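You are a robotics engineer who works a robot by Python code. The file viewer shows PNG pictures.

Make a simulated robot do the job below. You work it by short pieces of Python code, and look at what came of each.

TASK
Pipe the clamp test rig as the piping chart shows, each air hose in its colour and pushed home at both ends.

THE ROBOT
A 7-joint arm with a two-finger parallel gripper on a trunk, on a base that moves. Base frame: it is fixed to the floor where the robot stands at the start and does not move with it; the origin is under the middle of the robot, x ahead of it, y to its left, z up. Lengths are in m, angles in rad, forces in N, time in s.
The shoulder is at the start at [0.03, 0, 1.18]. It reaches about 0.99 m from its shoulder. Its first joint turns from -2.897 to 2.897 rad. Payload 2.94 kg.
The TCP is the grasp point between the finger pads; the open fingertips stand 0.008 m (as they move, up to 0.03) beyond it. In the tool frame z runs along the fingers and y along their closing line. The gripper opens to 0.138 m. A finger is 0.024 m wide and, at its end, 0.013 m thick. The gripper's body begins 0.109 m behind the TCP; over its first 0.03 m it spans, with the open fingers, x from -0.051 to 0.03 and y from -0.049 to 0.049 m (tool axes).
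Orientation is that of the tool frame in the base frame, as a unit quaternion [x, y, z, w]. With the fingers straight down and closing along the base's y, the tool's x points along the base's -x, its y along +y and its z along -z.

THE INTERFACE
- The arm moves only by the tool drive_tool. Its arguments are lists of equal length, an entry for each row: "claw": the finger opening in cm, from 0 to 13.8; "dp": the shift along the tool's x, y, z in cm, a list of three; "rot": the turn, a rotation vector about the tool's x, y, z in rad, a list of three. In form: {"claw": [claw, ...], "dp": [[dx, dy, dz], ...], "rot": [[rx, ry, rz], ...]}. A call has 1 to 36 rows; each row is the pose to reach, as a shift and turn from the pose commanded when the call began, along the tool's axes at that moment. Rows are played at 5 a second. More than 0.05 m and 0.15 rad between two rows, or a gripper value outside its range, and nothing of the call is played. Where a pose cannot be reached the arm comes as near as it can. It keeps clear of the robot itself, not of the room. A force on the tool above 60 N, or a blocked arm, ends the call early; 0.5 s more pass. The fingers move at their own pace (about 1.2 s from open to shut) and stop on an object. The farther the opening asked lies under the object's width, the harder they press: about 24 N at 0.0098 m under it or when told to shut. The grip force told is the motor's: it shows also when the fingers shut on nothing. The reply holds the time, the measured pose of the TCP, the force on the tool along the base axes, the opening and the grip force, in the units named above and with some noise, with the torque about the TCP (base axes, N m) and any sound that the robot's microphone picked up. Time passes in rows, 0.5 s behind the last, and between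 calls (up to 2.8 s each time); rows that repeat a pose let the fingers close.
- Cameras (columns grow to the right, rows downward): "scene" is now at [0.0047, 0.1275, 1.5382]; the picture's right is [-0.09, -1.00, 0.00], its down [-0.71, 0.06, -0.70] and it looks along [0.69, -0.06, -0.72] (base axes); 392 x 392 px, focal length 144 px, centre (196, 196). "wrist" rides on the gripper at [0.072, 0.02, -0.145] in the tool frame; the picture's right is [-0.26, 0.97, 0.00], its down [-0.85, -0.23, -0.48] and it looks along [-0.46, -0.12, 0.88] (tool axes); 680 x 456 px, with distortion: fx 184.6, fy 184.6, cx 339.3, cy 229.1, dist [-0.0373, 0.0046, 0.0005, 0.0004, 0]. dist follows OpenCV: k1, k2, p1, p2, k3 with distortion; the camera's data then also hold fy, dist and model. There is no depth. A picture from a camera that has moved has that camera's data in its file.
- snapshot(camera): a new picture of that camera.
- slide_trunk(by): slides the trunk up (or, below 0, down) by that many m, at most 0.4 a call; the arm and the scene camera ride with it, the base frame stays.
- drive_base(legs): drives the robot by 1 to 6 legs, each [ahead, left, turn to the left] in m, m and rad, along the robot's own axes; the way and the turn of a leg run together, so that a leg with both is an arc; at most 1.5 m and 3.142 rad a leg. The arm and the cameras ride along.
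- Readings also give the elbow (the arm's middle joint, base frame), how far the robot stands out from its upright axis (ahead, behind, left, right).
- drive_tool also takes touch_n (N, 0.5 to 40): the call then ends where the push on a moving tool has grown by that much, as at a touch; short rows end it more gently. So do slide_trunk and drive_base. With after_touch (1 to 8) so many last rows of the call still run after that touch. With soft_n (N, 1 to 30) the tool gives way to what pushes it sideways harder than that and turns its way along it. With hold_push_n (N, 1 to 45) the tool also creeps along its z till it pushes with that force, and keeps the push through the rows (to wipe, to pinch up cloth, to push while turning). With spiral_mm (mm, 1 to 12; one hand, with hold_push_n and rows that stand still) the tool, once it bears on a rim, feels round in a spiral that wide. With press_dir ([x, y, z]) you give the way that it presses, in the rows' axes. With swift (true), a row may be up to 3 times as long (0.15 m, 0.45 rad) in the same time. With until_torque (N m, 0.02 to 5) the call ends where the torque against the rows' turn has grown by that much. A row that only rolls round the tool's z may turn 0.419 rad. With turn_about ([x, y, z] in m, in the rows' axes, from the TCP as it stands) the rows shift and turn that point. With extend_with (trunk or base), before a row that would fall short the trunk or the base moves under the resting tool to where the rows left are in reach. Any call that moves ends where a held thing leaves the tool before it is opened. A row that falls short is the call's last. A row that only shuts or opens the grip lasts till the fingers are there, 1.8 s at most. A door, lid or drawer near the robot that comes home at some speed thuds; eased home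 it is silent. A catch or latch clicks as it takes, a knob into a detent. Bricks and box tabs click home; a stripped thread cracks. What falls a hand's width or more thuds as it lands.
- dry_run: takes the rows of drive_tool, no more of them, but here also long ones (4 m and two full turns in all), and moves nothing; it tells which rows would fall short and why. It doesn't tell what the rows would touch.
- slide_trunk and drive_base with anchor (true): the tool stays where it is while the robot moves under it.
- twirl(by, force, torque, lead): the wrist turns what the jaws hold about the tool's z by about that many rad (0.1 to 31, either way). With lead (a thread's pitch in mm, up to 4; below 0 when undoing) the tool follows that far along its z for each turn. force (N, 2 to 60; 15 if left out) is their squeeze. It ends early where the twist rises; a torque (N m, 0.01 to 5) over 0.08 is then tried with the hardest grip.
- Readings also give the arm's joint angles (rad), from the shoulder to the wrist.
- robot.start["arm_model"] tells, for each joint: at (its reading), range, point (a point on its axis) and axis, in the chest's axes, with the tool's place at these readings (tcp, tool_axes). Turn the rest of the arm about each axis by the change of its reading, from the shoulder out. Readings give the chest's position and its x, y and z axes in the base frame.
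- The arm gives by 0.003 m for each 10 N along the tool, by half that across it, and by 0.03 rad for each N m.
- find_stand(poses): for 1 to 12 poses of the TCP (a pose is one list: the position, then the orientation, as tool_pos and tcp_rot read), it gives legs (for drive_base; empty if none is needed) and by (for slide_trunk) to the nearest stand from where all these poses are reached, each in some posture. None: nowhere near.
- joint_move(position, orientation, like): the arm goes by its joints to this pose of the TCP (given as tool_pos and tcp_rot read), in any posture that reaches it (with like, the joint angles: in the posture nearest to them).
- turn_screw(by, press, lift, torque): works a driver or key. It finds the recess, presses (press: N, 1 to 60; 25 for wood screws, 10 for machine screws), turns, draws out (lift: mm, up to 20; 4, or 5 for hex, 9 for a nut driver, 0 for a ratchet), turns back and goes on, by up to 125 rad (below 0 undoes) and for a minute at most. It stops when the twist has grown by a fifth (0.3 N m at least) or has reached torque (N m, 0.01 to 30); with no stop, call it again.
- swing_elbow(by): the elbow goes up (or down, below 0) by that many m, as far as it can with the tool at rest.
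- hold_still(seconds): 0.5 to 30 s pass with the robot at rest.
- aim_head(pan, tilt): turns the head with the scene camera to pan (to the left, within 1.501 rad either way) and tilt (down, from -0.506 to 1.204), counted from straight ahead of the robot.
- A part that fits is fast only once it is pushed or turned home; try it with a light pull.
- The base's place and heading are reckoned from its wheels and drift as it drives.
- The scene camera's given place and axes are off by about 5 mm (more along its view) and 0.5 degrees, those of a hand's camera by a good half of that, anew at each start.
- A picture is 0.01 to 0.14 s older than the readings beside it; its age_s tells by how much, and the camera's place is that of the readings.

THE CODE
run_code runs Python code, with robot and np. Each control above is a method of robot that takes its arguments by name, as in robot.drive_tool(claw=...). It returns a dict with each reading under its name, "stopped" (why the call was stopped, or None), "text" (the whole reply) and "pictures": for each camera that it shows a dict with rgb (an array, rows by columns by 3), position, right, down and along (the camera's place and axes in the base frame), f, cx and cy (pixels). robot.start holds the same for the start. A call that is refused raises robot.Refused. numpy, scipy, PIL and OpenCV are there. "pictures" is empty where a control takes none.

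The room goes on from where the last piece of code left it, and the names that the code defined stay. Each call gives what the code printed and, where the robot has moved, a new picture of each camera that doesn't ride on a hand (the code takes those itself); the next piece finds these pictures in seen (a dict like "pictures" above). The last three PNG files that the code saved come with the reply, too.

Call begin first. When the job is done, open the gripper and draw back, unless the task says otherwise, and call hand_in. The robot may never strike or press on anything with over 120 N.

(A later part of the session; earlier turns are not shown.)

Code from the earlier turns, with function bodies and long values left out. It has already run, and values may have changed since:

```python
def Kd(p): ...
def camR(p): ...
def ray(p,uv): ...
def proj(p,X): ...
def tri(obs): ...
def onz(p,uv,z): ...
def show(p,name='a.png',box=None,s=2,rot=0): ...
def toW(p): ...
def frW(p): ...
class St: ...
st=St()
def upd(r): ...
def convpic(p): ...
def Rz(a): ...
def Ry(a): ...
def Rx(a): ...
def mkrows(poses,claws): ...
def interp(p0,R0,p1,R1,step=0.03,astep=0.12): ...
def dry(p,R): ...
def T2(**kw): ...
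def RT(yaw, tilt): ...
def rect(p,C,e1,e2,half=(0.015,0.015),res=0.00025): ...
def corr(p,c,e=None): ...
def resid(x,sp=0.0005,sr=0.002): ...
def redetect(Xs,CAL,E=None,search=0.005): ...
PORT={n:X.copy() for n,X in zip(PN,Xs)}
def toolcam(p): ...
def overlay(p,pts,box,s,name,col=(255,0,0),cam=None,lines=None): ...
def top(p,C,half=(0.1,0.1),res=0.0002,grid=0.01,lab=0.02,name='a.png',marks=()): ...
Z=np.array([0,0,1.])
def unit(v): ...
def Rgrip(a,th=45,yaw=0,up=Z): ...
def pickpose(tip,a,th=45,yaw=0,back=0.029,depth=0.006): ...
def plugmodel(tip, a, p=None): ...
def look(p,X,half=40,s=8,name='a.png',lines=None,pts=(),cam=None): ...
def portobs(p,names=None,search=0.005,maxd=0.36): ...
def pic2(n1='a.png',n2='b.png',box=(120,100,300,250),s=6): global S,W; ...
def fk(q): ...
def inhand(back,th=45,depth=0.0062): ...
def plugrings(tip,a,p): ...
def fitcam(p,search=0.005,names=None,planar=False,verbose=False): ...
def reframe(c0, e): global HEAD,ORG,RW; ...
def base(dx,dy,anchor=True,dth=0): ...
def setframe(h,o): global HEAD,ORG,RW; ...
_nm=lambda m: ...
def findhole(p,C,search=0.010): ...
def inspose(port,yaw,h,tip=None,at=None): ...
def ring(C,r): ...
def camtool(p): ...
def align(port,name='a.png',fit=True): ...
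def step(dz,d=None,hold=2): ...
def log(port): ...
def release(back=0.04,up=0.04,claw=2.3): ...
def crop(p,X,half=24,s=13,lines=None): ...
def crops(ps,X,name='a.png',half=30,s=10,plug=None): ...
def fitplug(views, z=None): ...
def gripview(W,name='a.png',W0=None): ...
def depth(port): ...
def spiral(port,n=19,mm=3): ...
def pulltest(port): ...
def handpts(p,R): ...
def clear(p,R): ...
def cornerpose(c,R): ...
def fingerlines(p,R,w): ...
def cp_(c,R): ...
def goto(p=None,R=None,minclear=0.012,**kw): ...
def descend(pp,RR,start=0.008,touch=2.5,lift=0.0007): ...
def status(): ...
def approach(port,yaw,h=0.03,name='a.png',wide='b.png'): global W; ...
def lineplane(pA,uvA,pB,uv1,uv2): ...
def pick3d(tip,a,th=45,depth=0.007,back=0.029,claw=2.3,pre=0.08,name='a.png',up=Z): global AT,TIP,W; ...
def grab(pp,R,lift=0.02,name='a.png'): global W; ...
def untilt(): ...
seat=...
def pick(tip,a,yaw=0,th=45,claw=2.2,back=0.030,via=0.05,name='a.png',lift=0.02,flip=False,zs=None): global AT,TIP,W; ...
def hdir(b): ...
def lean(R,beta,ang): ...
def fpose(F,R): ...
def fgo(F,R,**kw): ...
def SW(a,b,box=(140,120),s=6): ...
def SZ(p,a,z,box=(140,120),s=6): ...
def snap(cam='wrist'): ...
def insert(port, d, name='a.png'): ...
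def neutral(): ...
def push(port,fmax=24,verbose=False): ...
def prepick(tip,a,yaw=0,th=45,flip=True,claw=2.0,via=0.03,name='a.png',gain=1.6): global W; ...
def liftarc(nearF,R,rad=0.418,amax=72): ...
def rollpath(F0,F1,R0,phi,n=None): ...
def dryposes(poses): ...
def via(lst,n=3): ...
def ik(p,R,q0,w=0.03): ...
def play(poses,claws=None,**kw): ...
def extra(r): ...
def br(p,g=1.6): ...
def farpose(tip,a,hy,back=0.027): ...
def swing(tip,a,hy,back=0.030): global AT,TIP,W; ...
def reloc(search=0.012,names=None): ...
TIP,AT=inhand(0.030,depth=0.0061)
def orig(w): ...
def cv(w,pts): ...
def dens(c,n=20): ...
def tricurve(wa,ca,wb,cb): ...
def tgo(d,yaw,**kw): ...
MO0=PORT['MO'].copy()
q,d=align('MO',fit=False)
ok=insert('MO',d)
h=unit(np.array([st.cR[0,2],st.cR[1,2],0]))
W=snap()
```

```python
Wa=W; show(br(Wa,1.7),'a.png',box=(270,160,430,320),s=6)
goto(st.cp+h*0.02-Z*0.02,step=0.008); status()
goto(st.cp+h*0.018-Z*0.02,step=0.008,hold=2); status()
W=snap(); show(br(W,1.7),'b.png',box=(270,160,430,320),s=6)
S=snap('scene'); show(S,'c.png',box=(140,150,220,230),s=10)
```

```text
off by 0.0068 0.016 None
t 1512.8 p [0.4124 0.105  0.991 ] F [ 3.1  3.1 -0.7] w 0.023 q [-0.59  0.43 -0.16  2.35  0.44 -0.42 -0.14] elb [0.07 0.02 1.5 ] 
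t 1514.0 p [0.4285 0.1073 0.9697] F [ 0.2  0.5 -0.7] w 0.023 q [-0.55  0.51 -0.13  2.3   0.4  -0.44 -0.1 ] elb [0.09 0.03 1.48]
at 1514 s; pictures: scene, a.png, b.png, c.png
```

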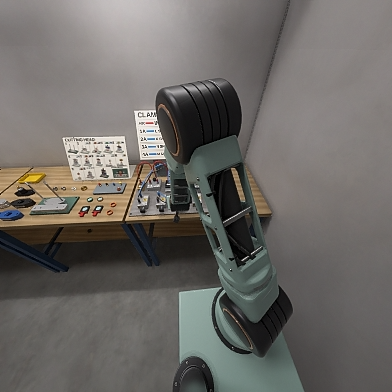

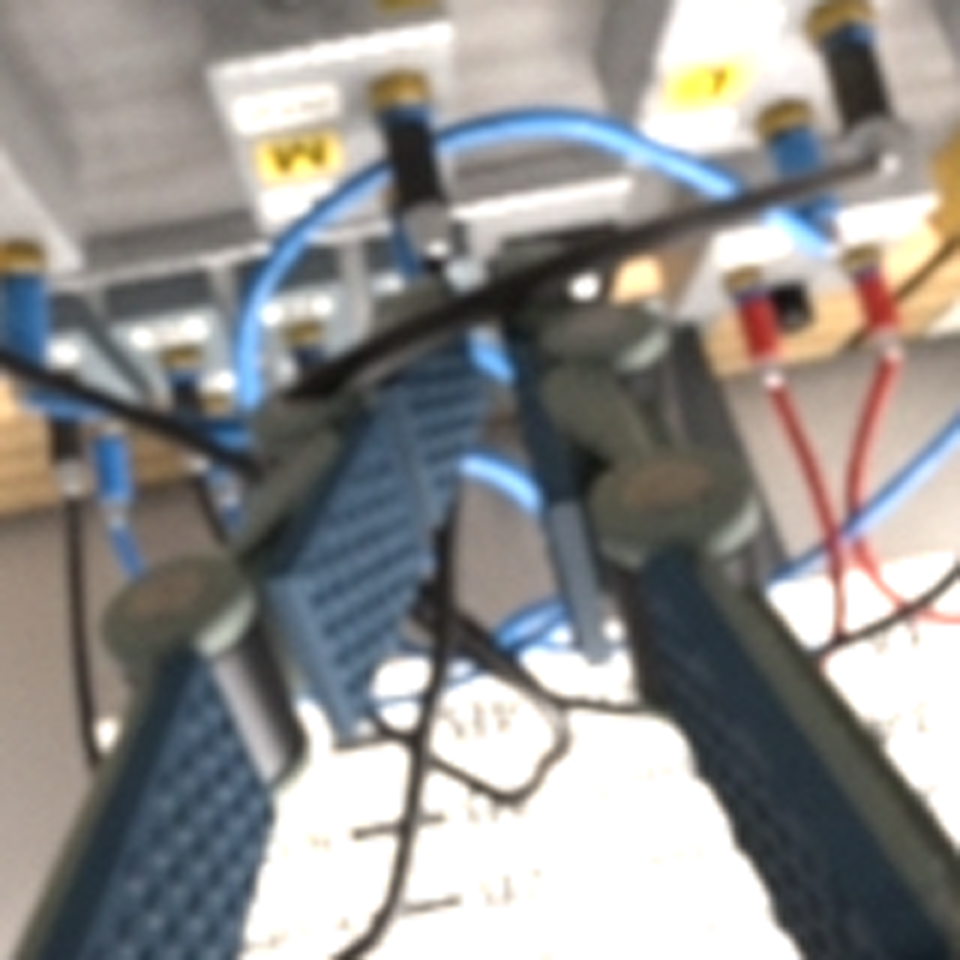

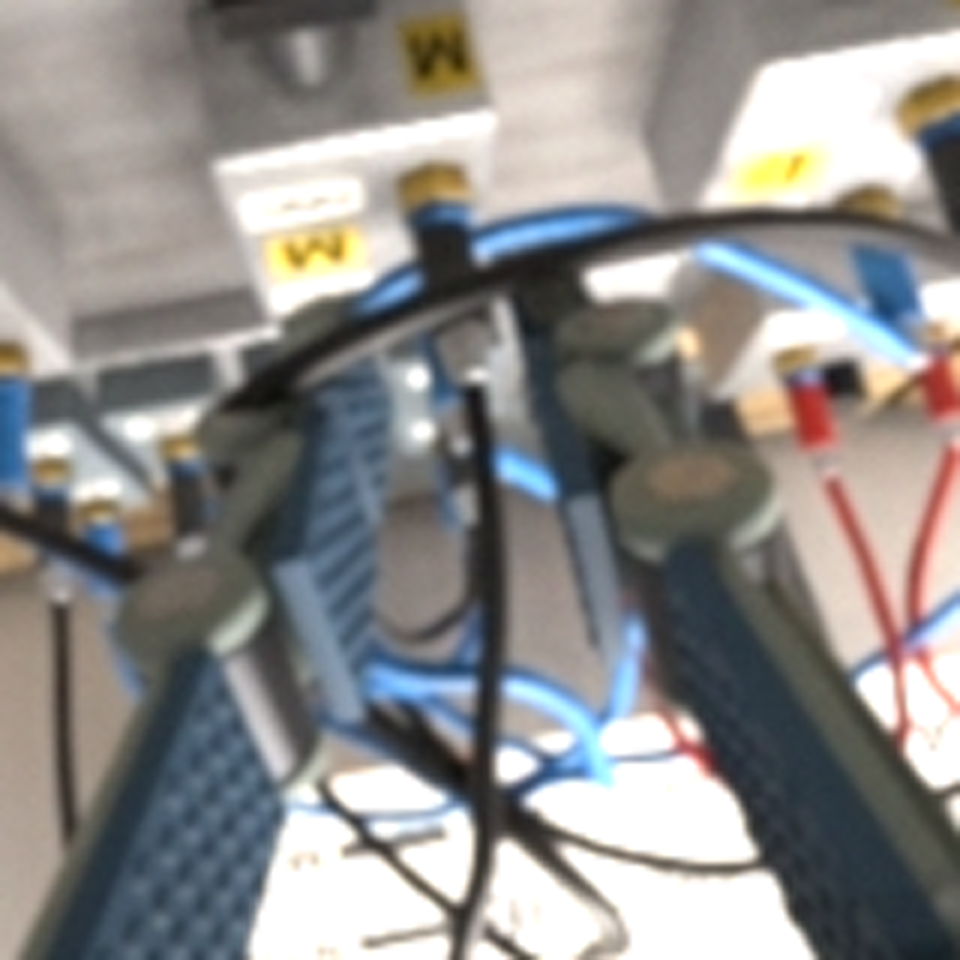

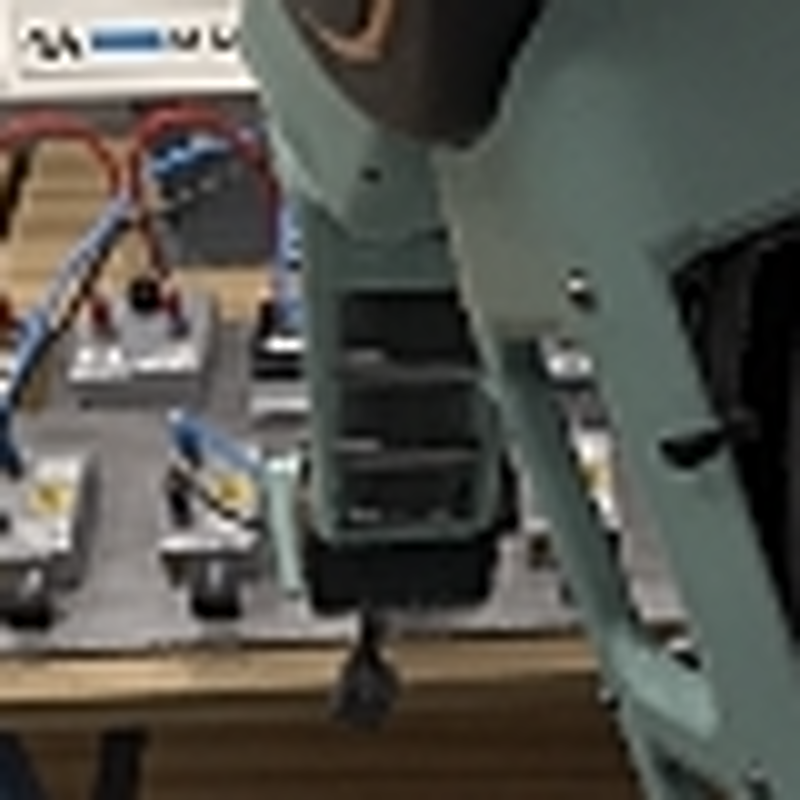

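```python
def vt(): return ((st.p+st.R@TIP-PORT['MO'])*1000).round(0)
print(vt())
r=tgo([-12,5,24],8,step=0.005,touch_n=2.5,hold=2); print(vt(),r['stopped'])
Wb=snap()
r=tgo([-14,8,50],8,step=0.004,touch_n=2.5,hold=2); print(vt(),r['stopped'])
W=snap()
show(br(Wb,1.7),'a.png',box=(270,160,430,320),s=6); show(br(W,1.7),'b.png',box=(270,130,430,290),s=6)
```

```text
[-30.  -5.  13.]
t 1515.6 p [0.4437 0.1161 0.9822] F [-0.  -0.9  0.8] w 0.023 q [-0.58  0.5  -0.16  2.24  0.44 -0.38 -0.14] elb [0.09 0.04 1.48] 
[-15.   4.  26.] None
t 1517.7 p [0.4433 0.119  1.0064] F [0.3 0.3 0.2] w 0.023 q [-0.64  0.44 -0.22  2.23  0.51 -0.31 -0.2 ] elb [0.07 0.03 1.49] 
[-15.   7.  50.] None
at 1518 s; pictures: scene, a.png, b.png
```

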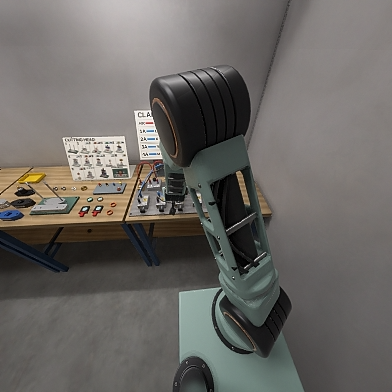

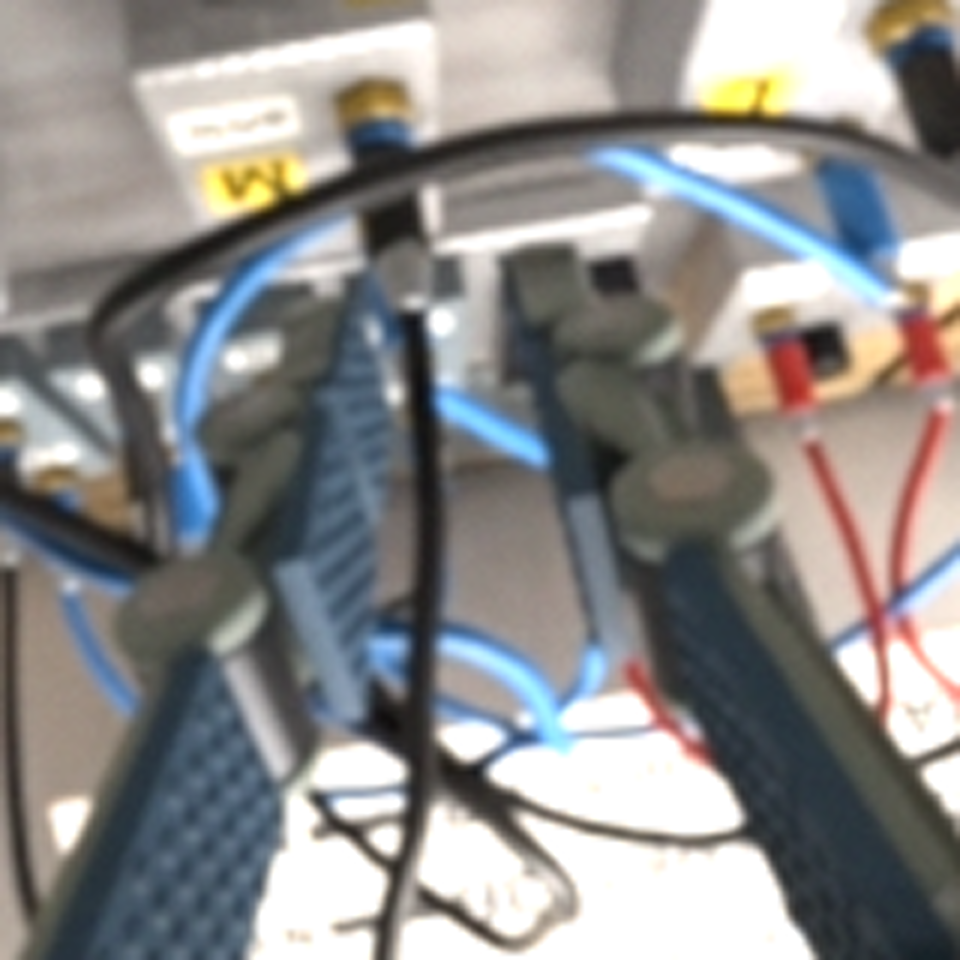

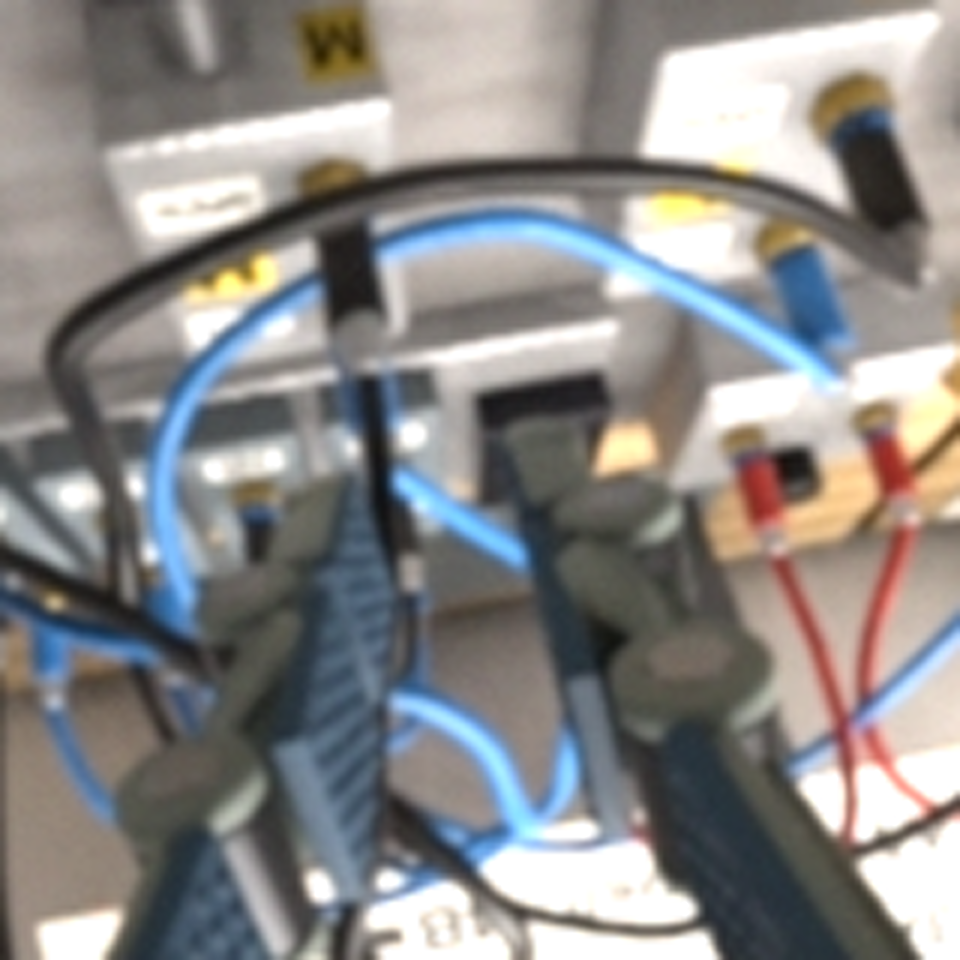

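```python
r=tgo([-28,4,74],8,step=0.005,touch_n=2.5); print(vt(),r['stopped'])
if not r['stopped']:
    r=tgo([-55,2,92],8,step=0.005,touch_n=2.5,hold=2); print(vt(),r['stopped'])
W=snap(); show(br(W,1.25),'b.png')
seat(br(W,1.4),['NO','MO','LO','KO'],'a.png'); show(br(W,1.5),'c.png',box=(240,100,500,320),s=5)
```

```text
t 1519.4 p [0.4299 0.1159 1.03  ] F [-0.3  0.4 -1.3] w 0.023 q [-0.72  0.36 -0.29  2.27  0.58 -0.27 -0.27] elb [0.04 0.03 1.51] 
[-28.   4.  73.] None
t 1521.4 p [0.4039 0.1135 1.0485] F [ 0.6 -0.3 -0.2] w 0.023 q [-0.84  0.27 -0.39  2.34  0.7  -0.25 -0.38] elb [0.01 0.02 1.52] 
[-54.   1.  92.] None
at 1521 s; pictures: scene, b.png, a.png, c.png
```

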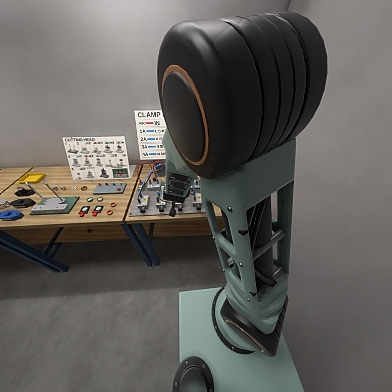

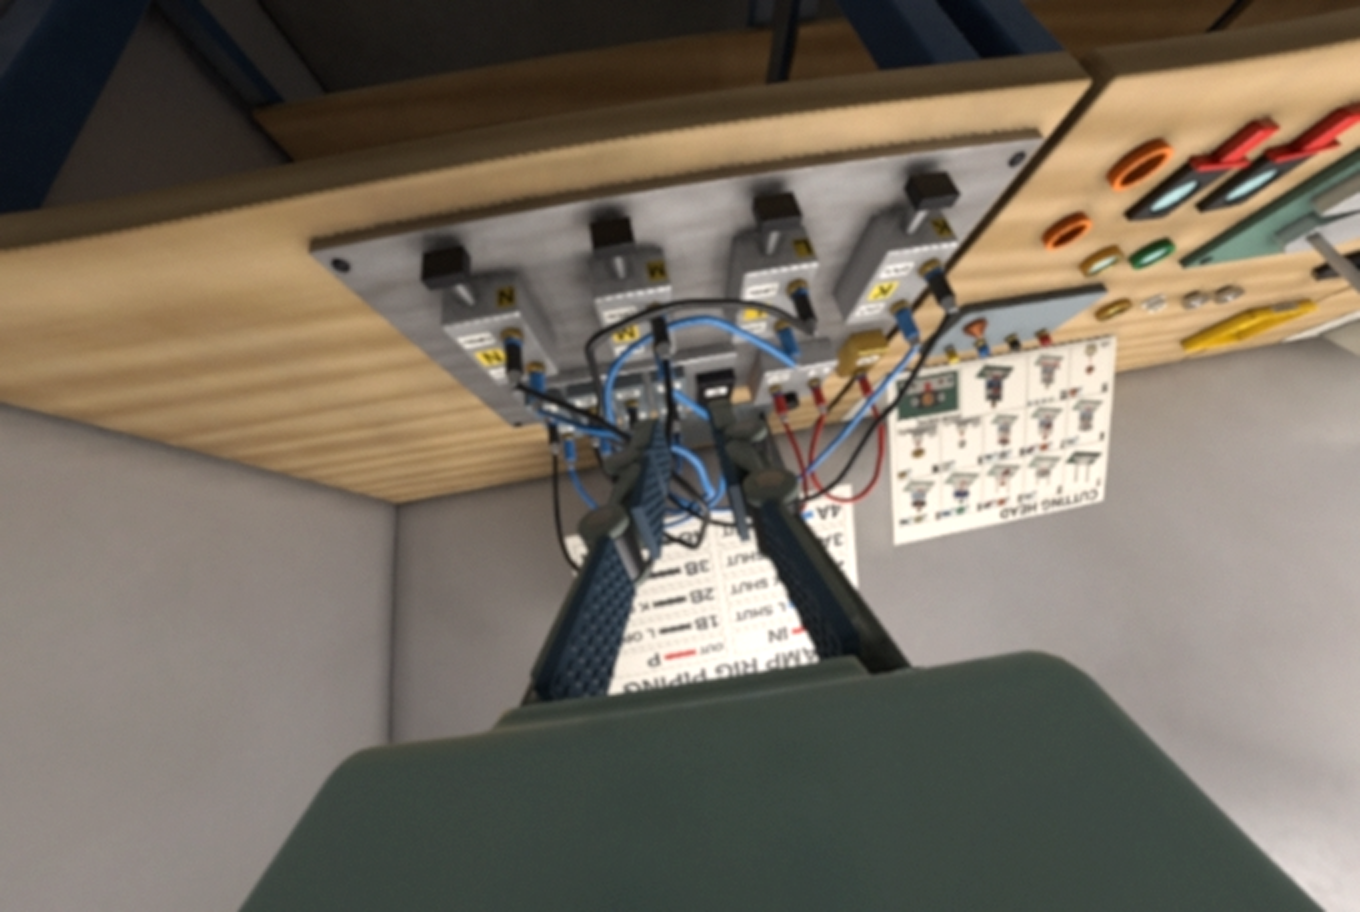

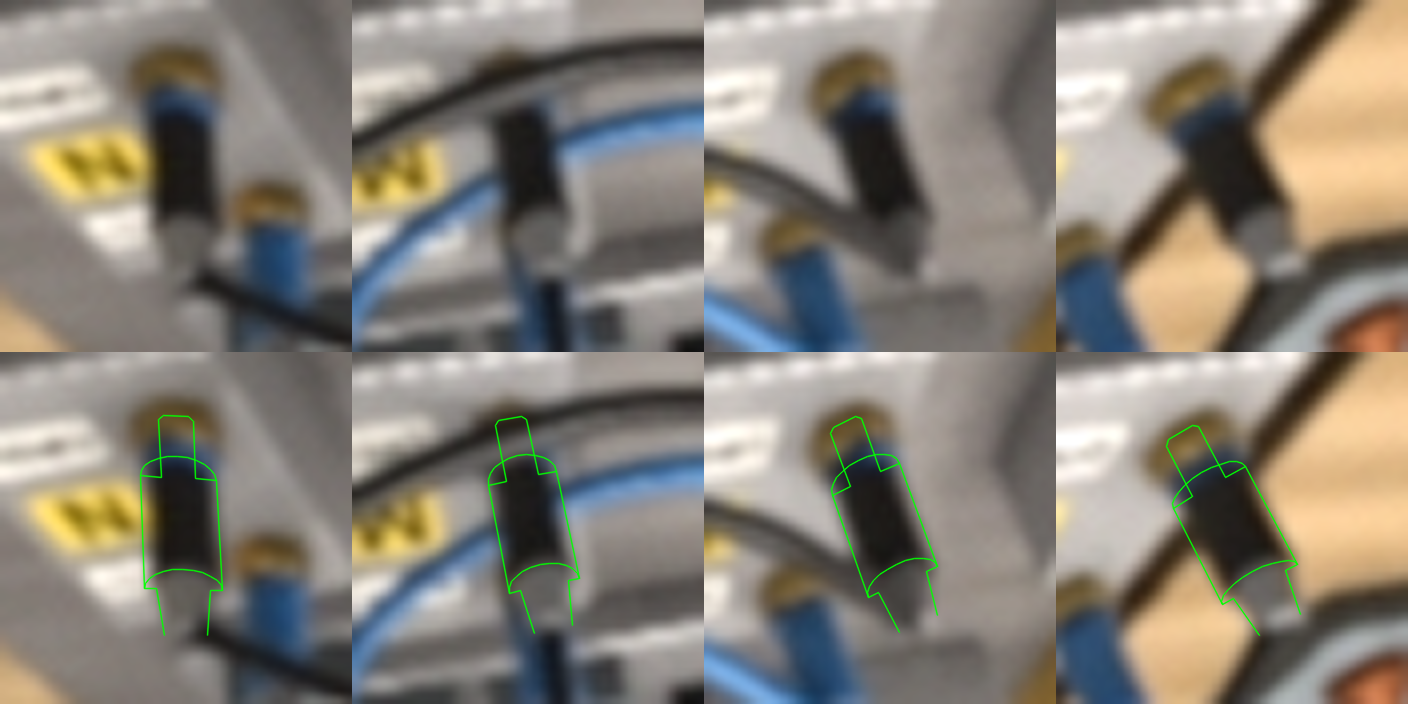

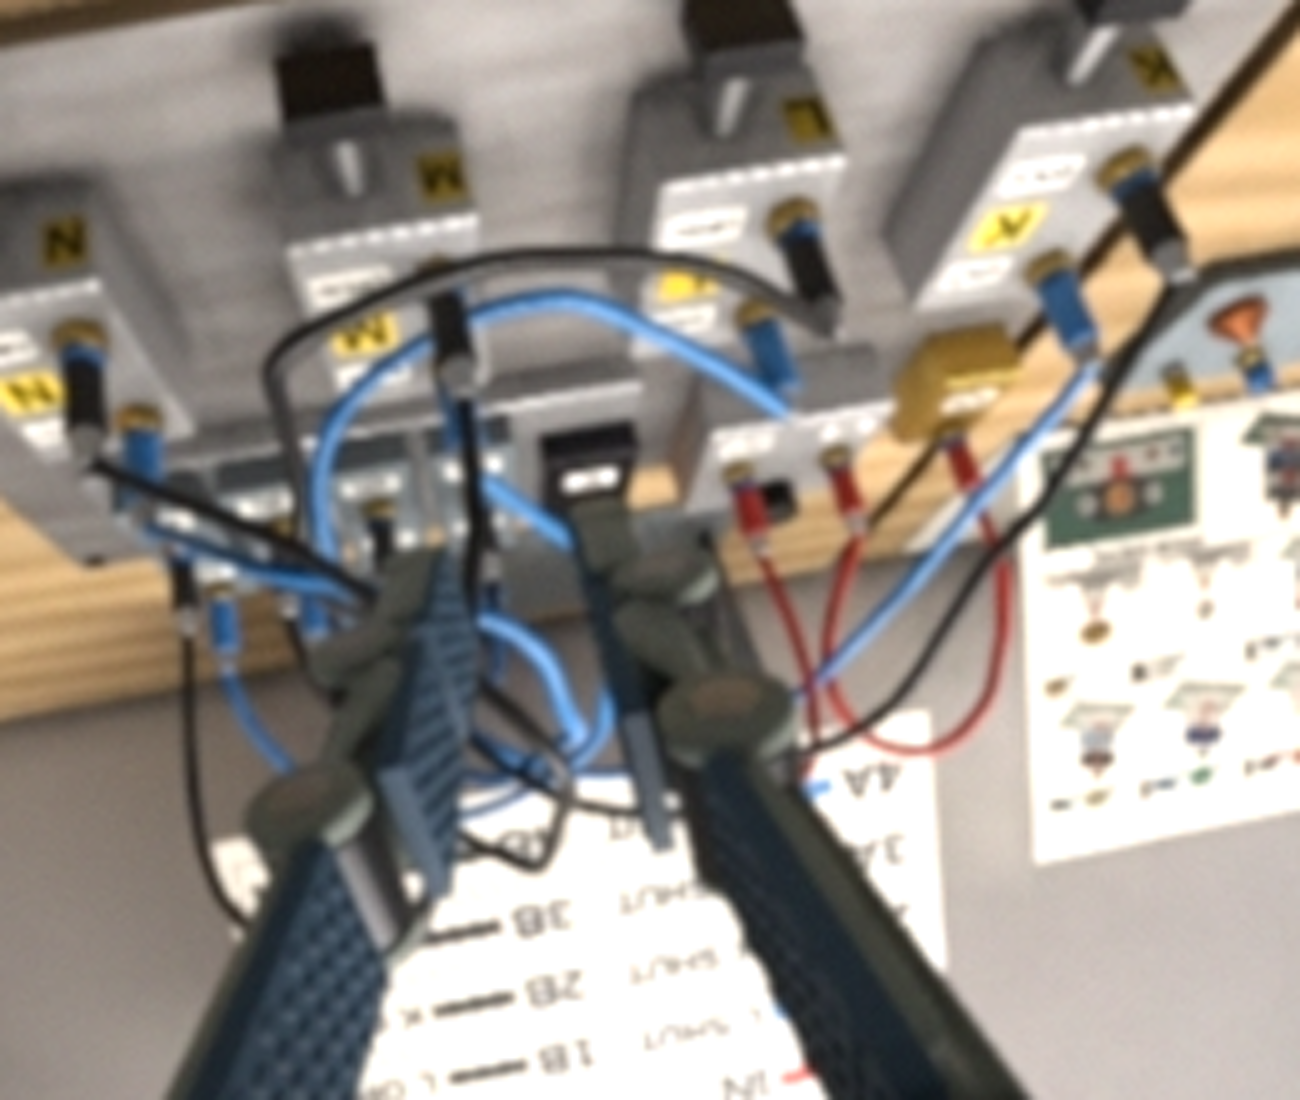

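```python
goto([0.39,0.10,1.05],RT(8,45),step=0.006,touch_n=3); status()
goto([0.40,-0.03,1.05],RT(12,45)); status()
V1=snap()
goto([0.47,-0.13,1.03],RT(45,42)); status()
V2=snap()
show(br(V1,1.4),'a.png',box=(260,110,520,330),s=5); show(br(V2,1.4),'b.png',box=(230,110,490,330),s=5)
S=snap('scene'); show(S,'c.png',box=(120,130,220,225),s=10)
```

```text
t 1522.7 p [0.3887 0.1005 1.0504] F [-1.1 -0.8 -0.9] w 0.023 q [-0.81  0.22 -0.37  2.4   0.66 -0.27 -0.35] elb [0.   0.01 1.52] 
t 1524.1 p [ 0.3995 -0.0293  1.0487] F [-0.2  0.2  0. ] w 0.023 q [-0.02  0.17 -0.03  2.46 -0.54 -0.3   0.37] elb [ 0.01 -0.07  1.53] 
t 1525.6 p [ 0.4697 -0.1301  1.0308] F [-0.1 -0.2 -0.9] w 0.023 q [ 0.45  0.52  0.03  1.91 -2.03 -0.76  1.07] elb [ 0.11 -0.16  1.48]
at 1526 s; pictures: scene, a.png, b.png, c.png
```

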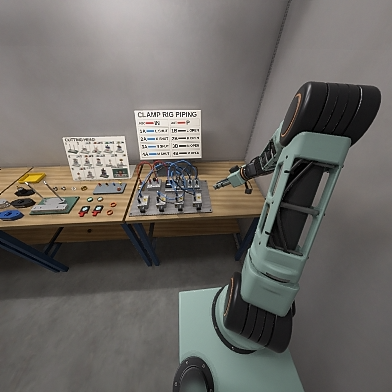

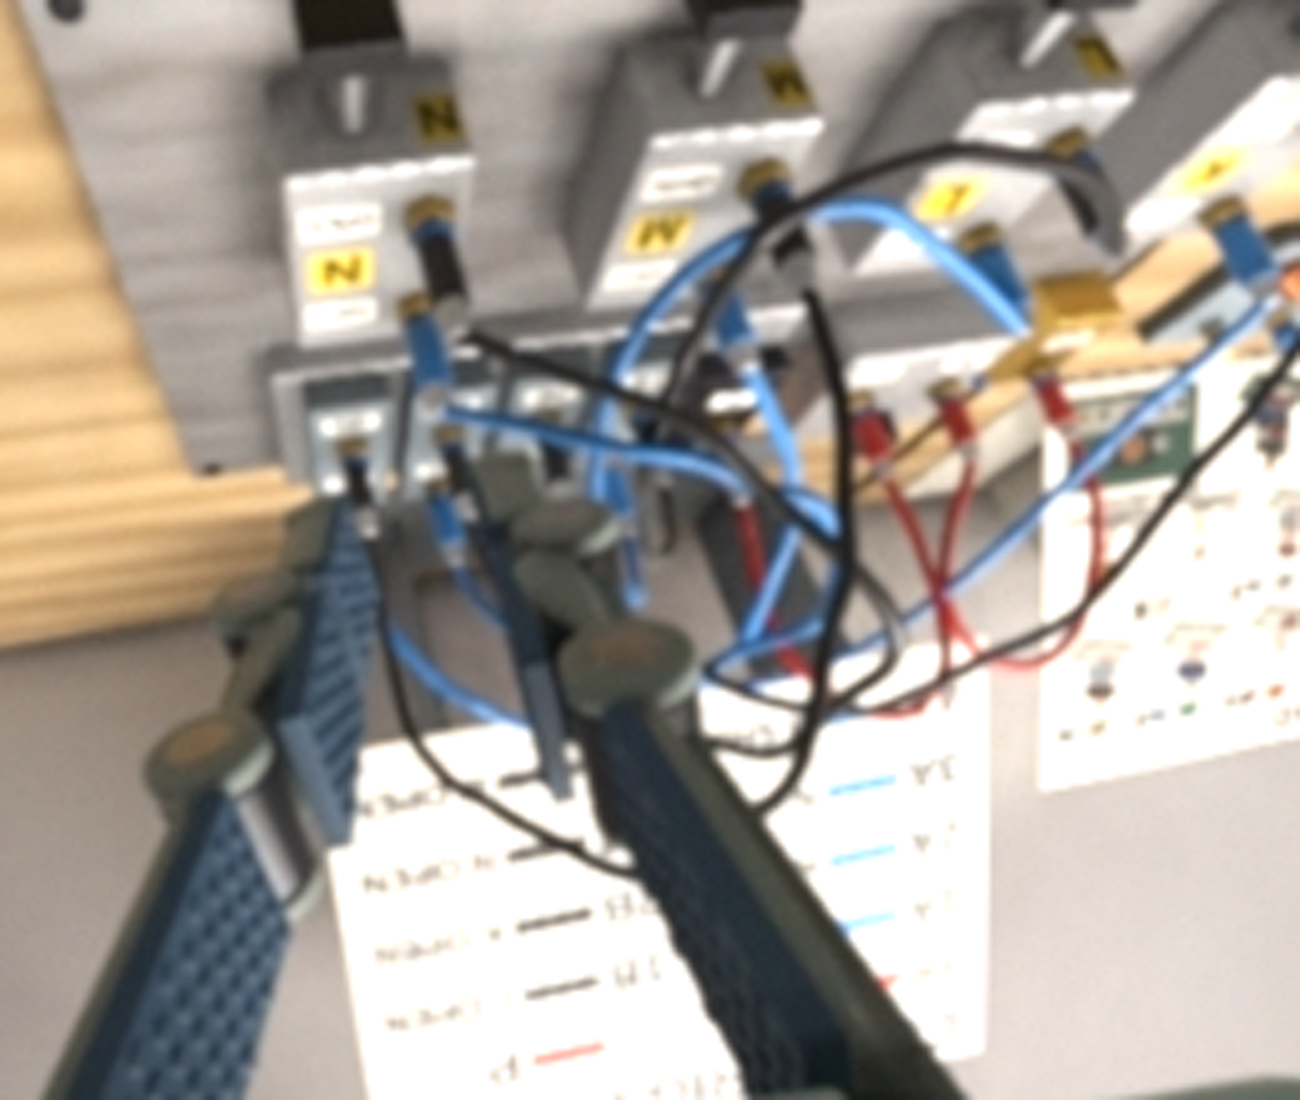

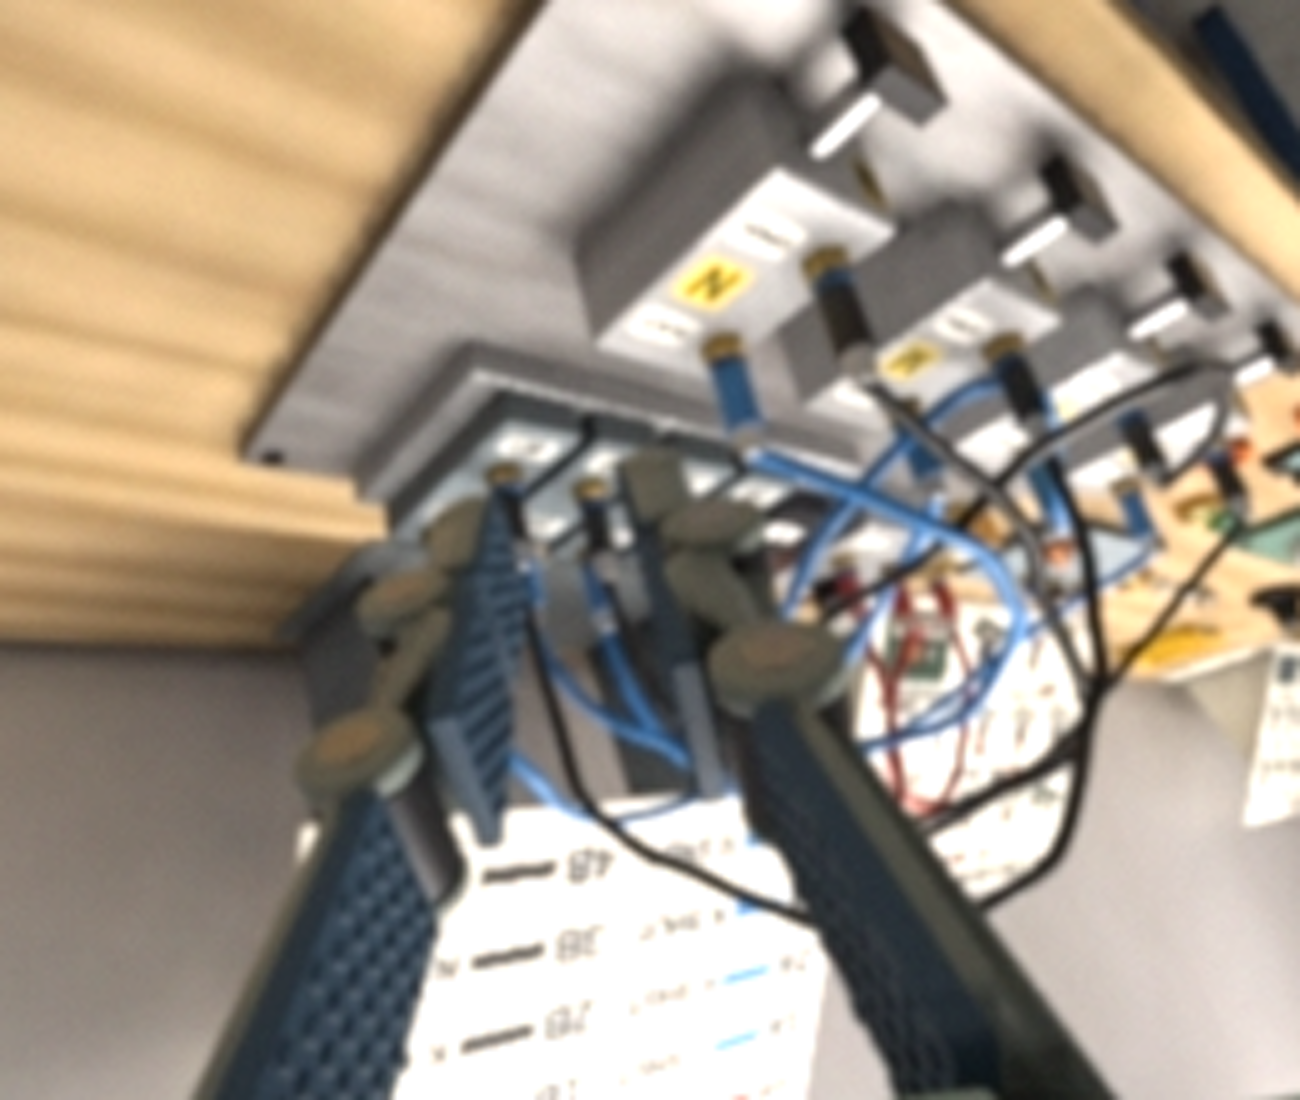

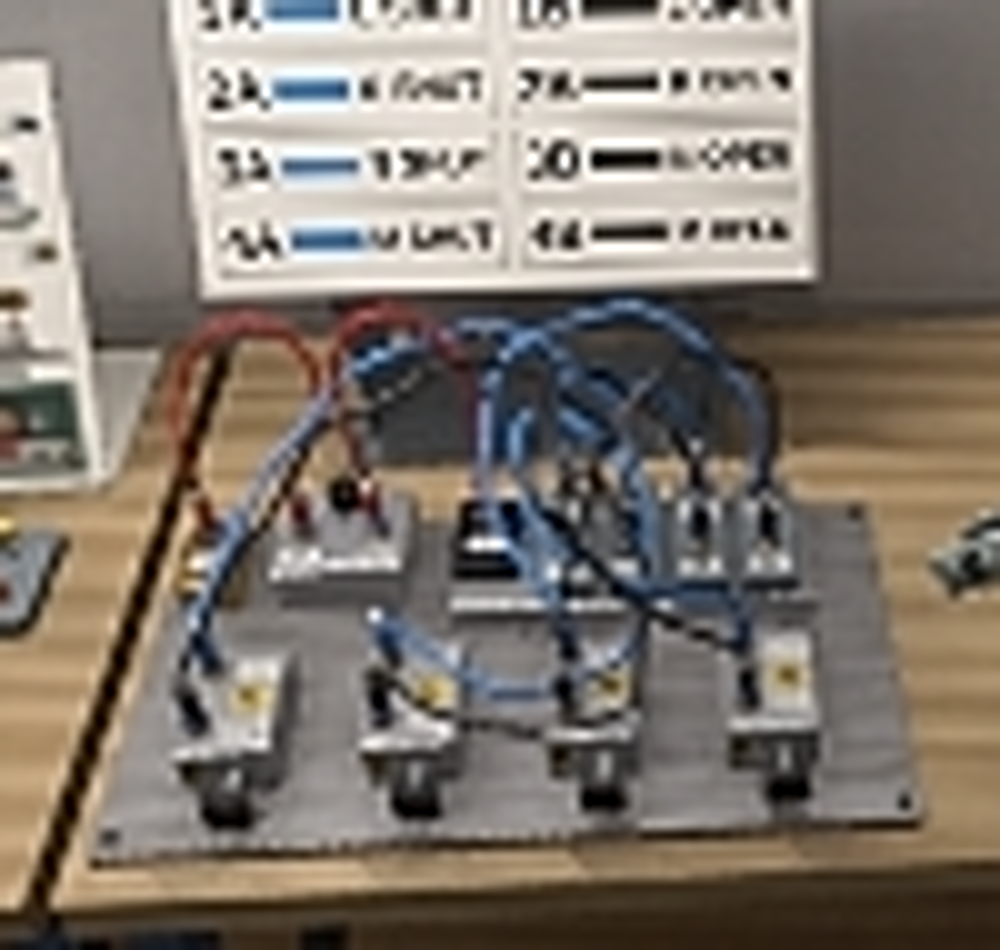

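```python
goto(claw=10,hold=2)
goto([0.535,-0.125,1.02],RT(52,48),hold=2); status()
V3=snap()
show(br(V3,1.5),'a.png',box=(240,120,480,320),s=6)
seat(br(V3,1.7),['B4','B3','B2','B1','P'],'b.png',half=18,s=8); seat(br(V3,1.7),['A4','A3','A2','A1','OUT'],'c.png',half=18,s=8)
```

```text
t 1528.4 p [ 0.5355 -0.1247  1.0195] F [-0.1 -0.5 -0.5] w 0.0999 q [ 0.46  0.74  0.05  1.62 -2.05 -0.9   1.05] elb [ 0.16 -0.18  1.43]
at 1528 s; pictures: scene, a.png, b.png, c.png
```

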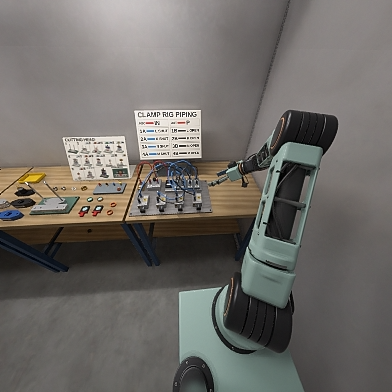

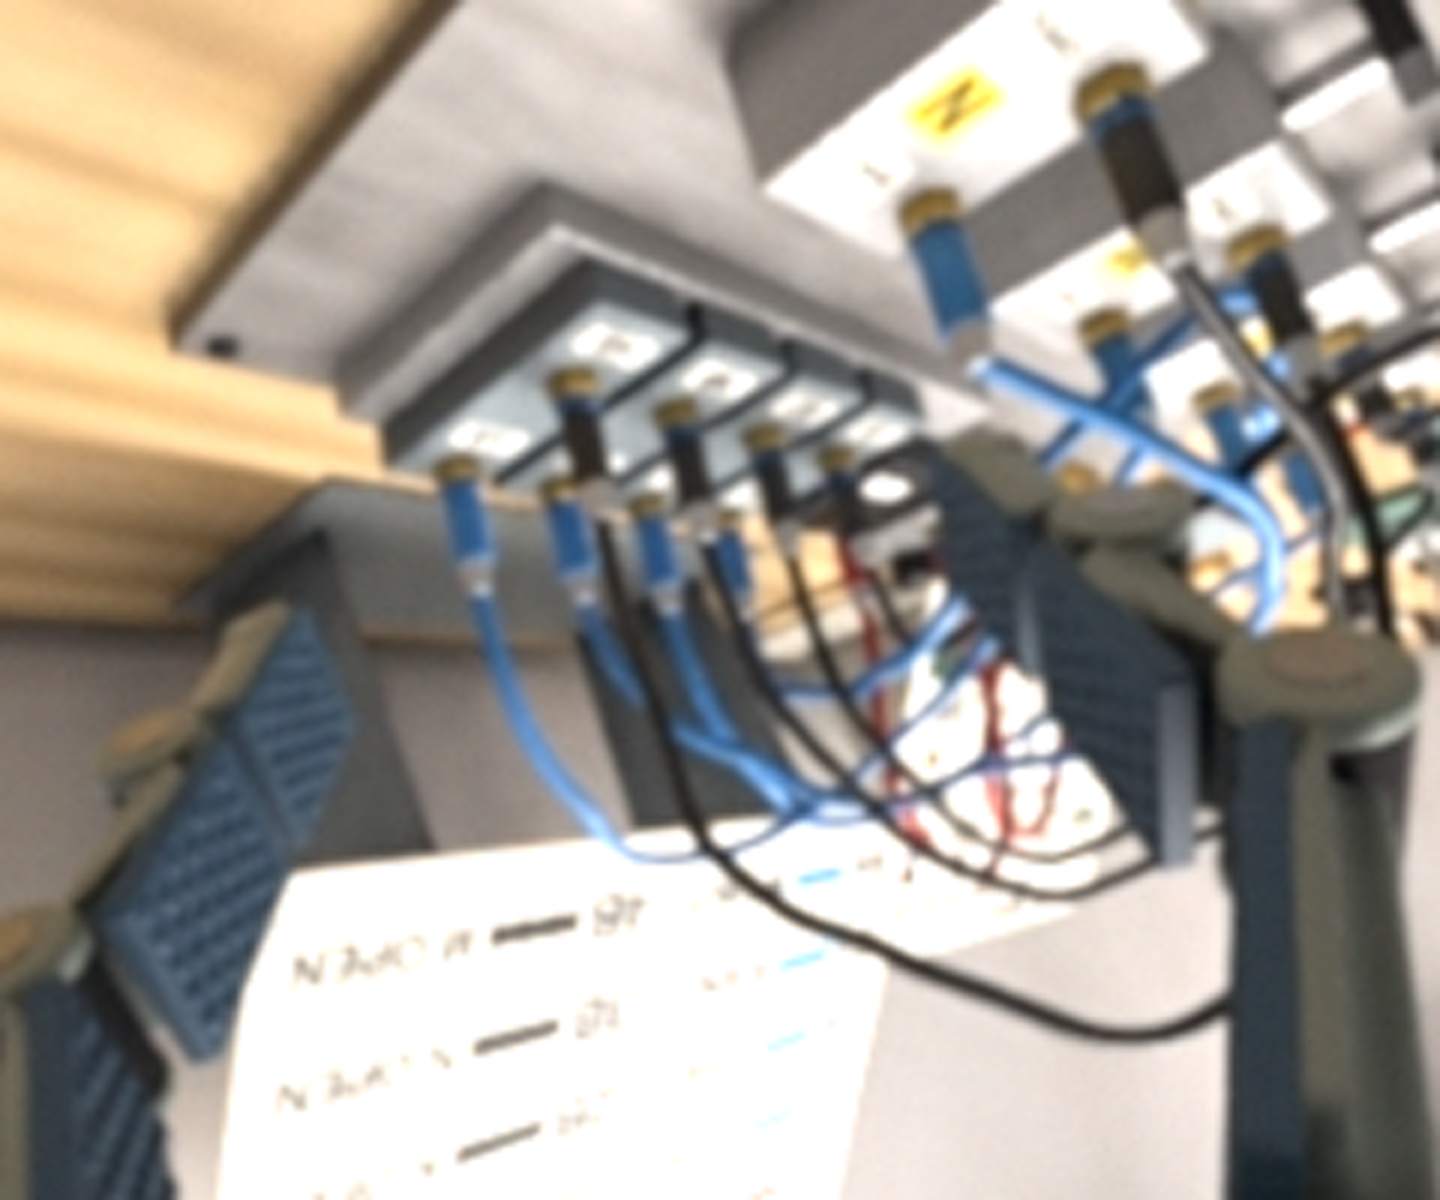

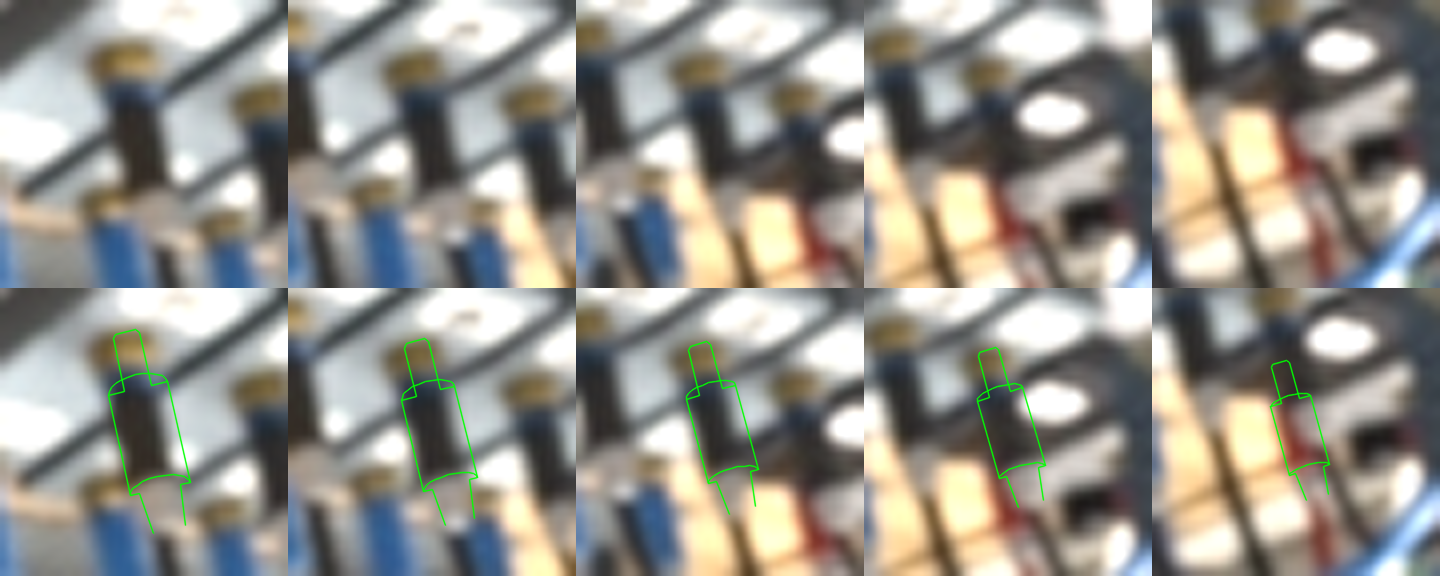

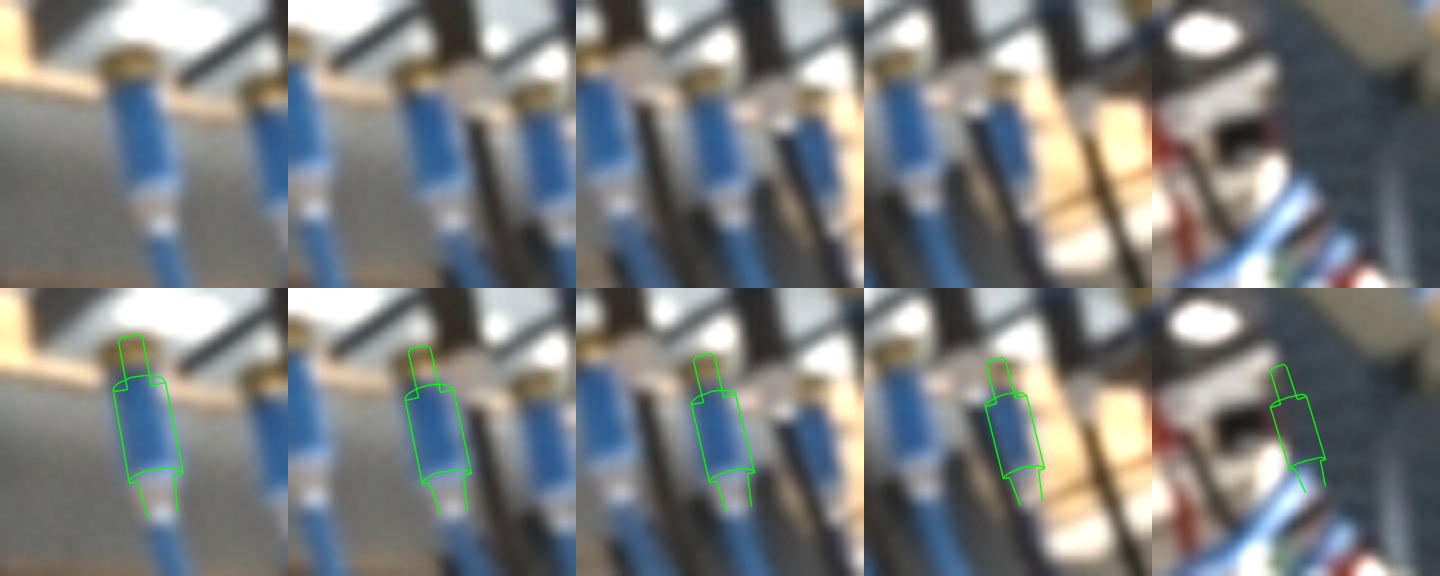

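```python
goto([0.46,-0.13,1.05],RT(35,45)); goto([0.385,-0.08,1.06],RT(5,45)); status()
base(-0.03,0.25,anchor=False)
goto([0.40,0.20,1.05],RT(0,50),hold=2); status()
V4=snap()
show(br(V4,1.4),'a.png',box=(220,110,460,310),s=6)
seat(br(V4,1.6),['B2','B1','P','OUT','IN','AIR'],'b.png',half=16,s=8); seat(br(V4,1.5),['MO','MS','LO','LS','KO','KS'],'c.png',half=20,s=6)
```

```text
t 1531.5 p [ 0.3827 -0.0815  1.0589] F [ 0.5 -0.3 -0.7] w 0.0999 q [ 0.16  0.1   0.05  2.52 -0.49 -0.28  0.34] elb [-0.01 -0.08  1.54] 
[] chest [-0.1442  0.1773  1.1817]
t 1534.3 p [0.35   0.1658 1.0601] F [-0.6  0.7 -0.2] w 0.0999 q [ 0.16  0.1   0.05  2.52 -0.49 -0.28  0.33] elb [-0.05  0.17  1.54] 
t 1535.8 p [0.3998 0.1991 1.05  ] F [ 0.2 -0.8 -0.5] w 0.0999 q [-0.12  0.25 -0.06  2.43  0.12 -0.41 -0.05] elb [0.01 0.19 1.52]
at 1536 s; pictures: scene, a.png, b.png, c.png
```

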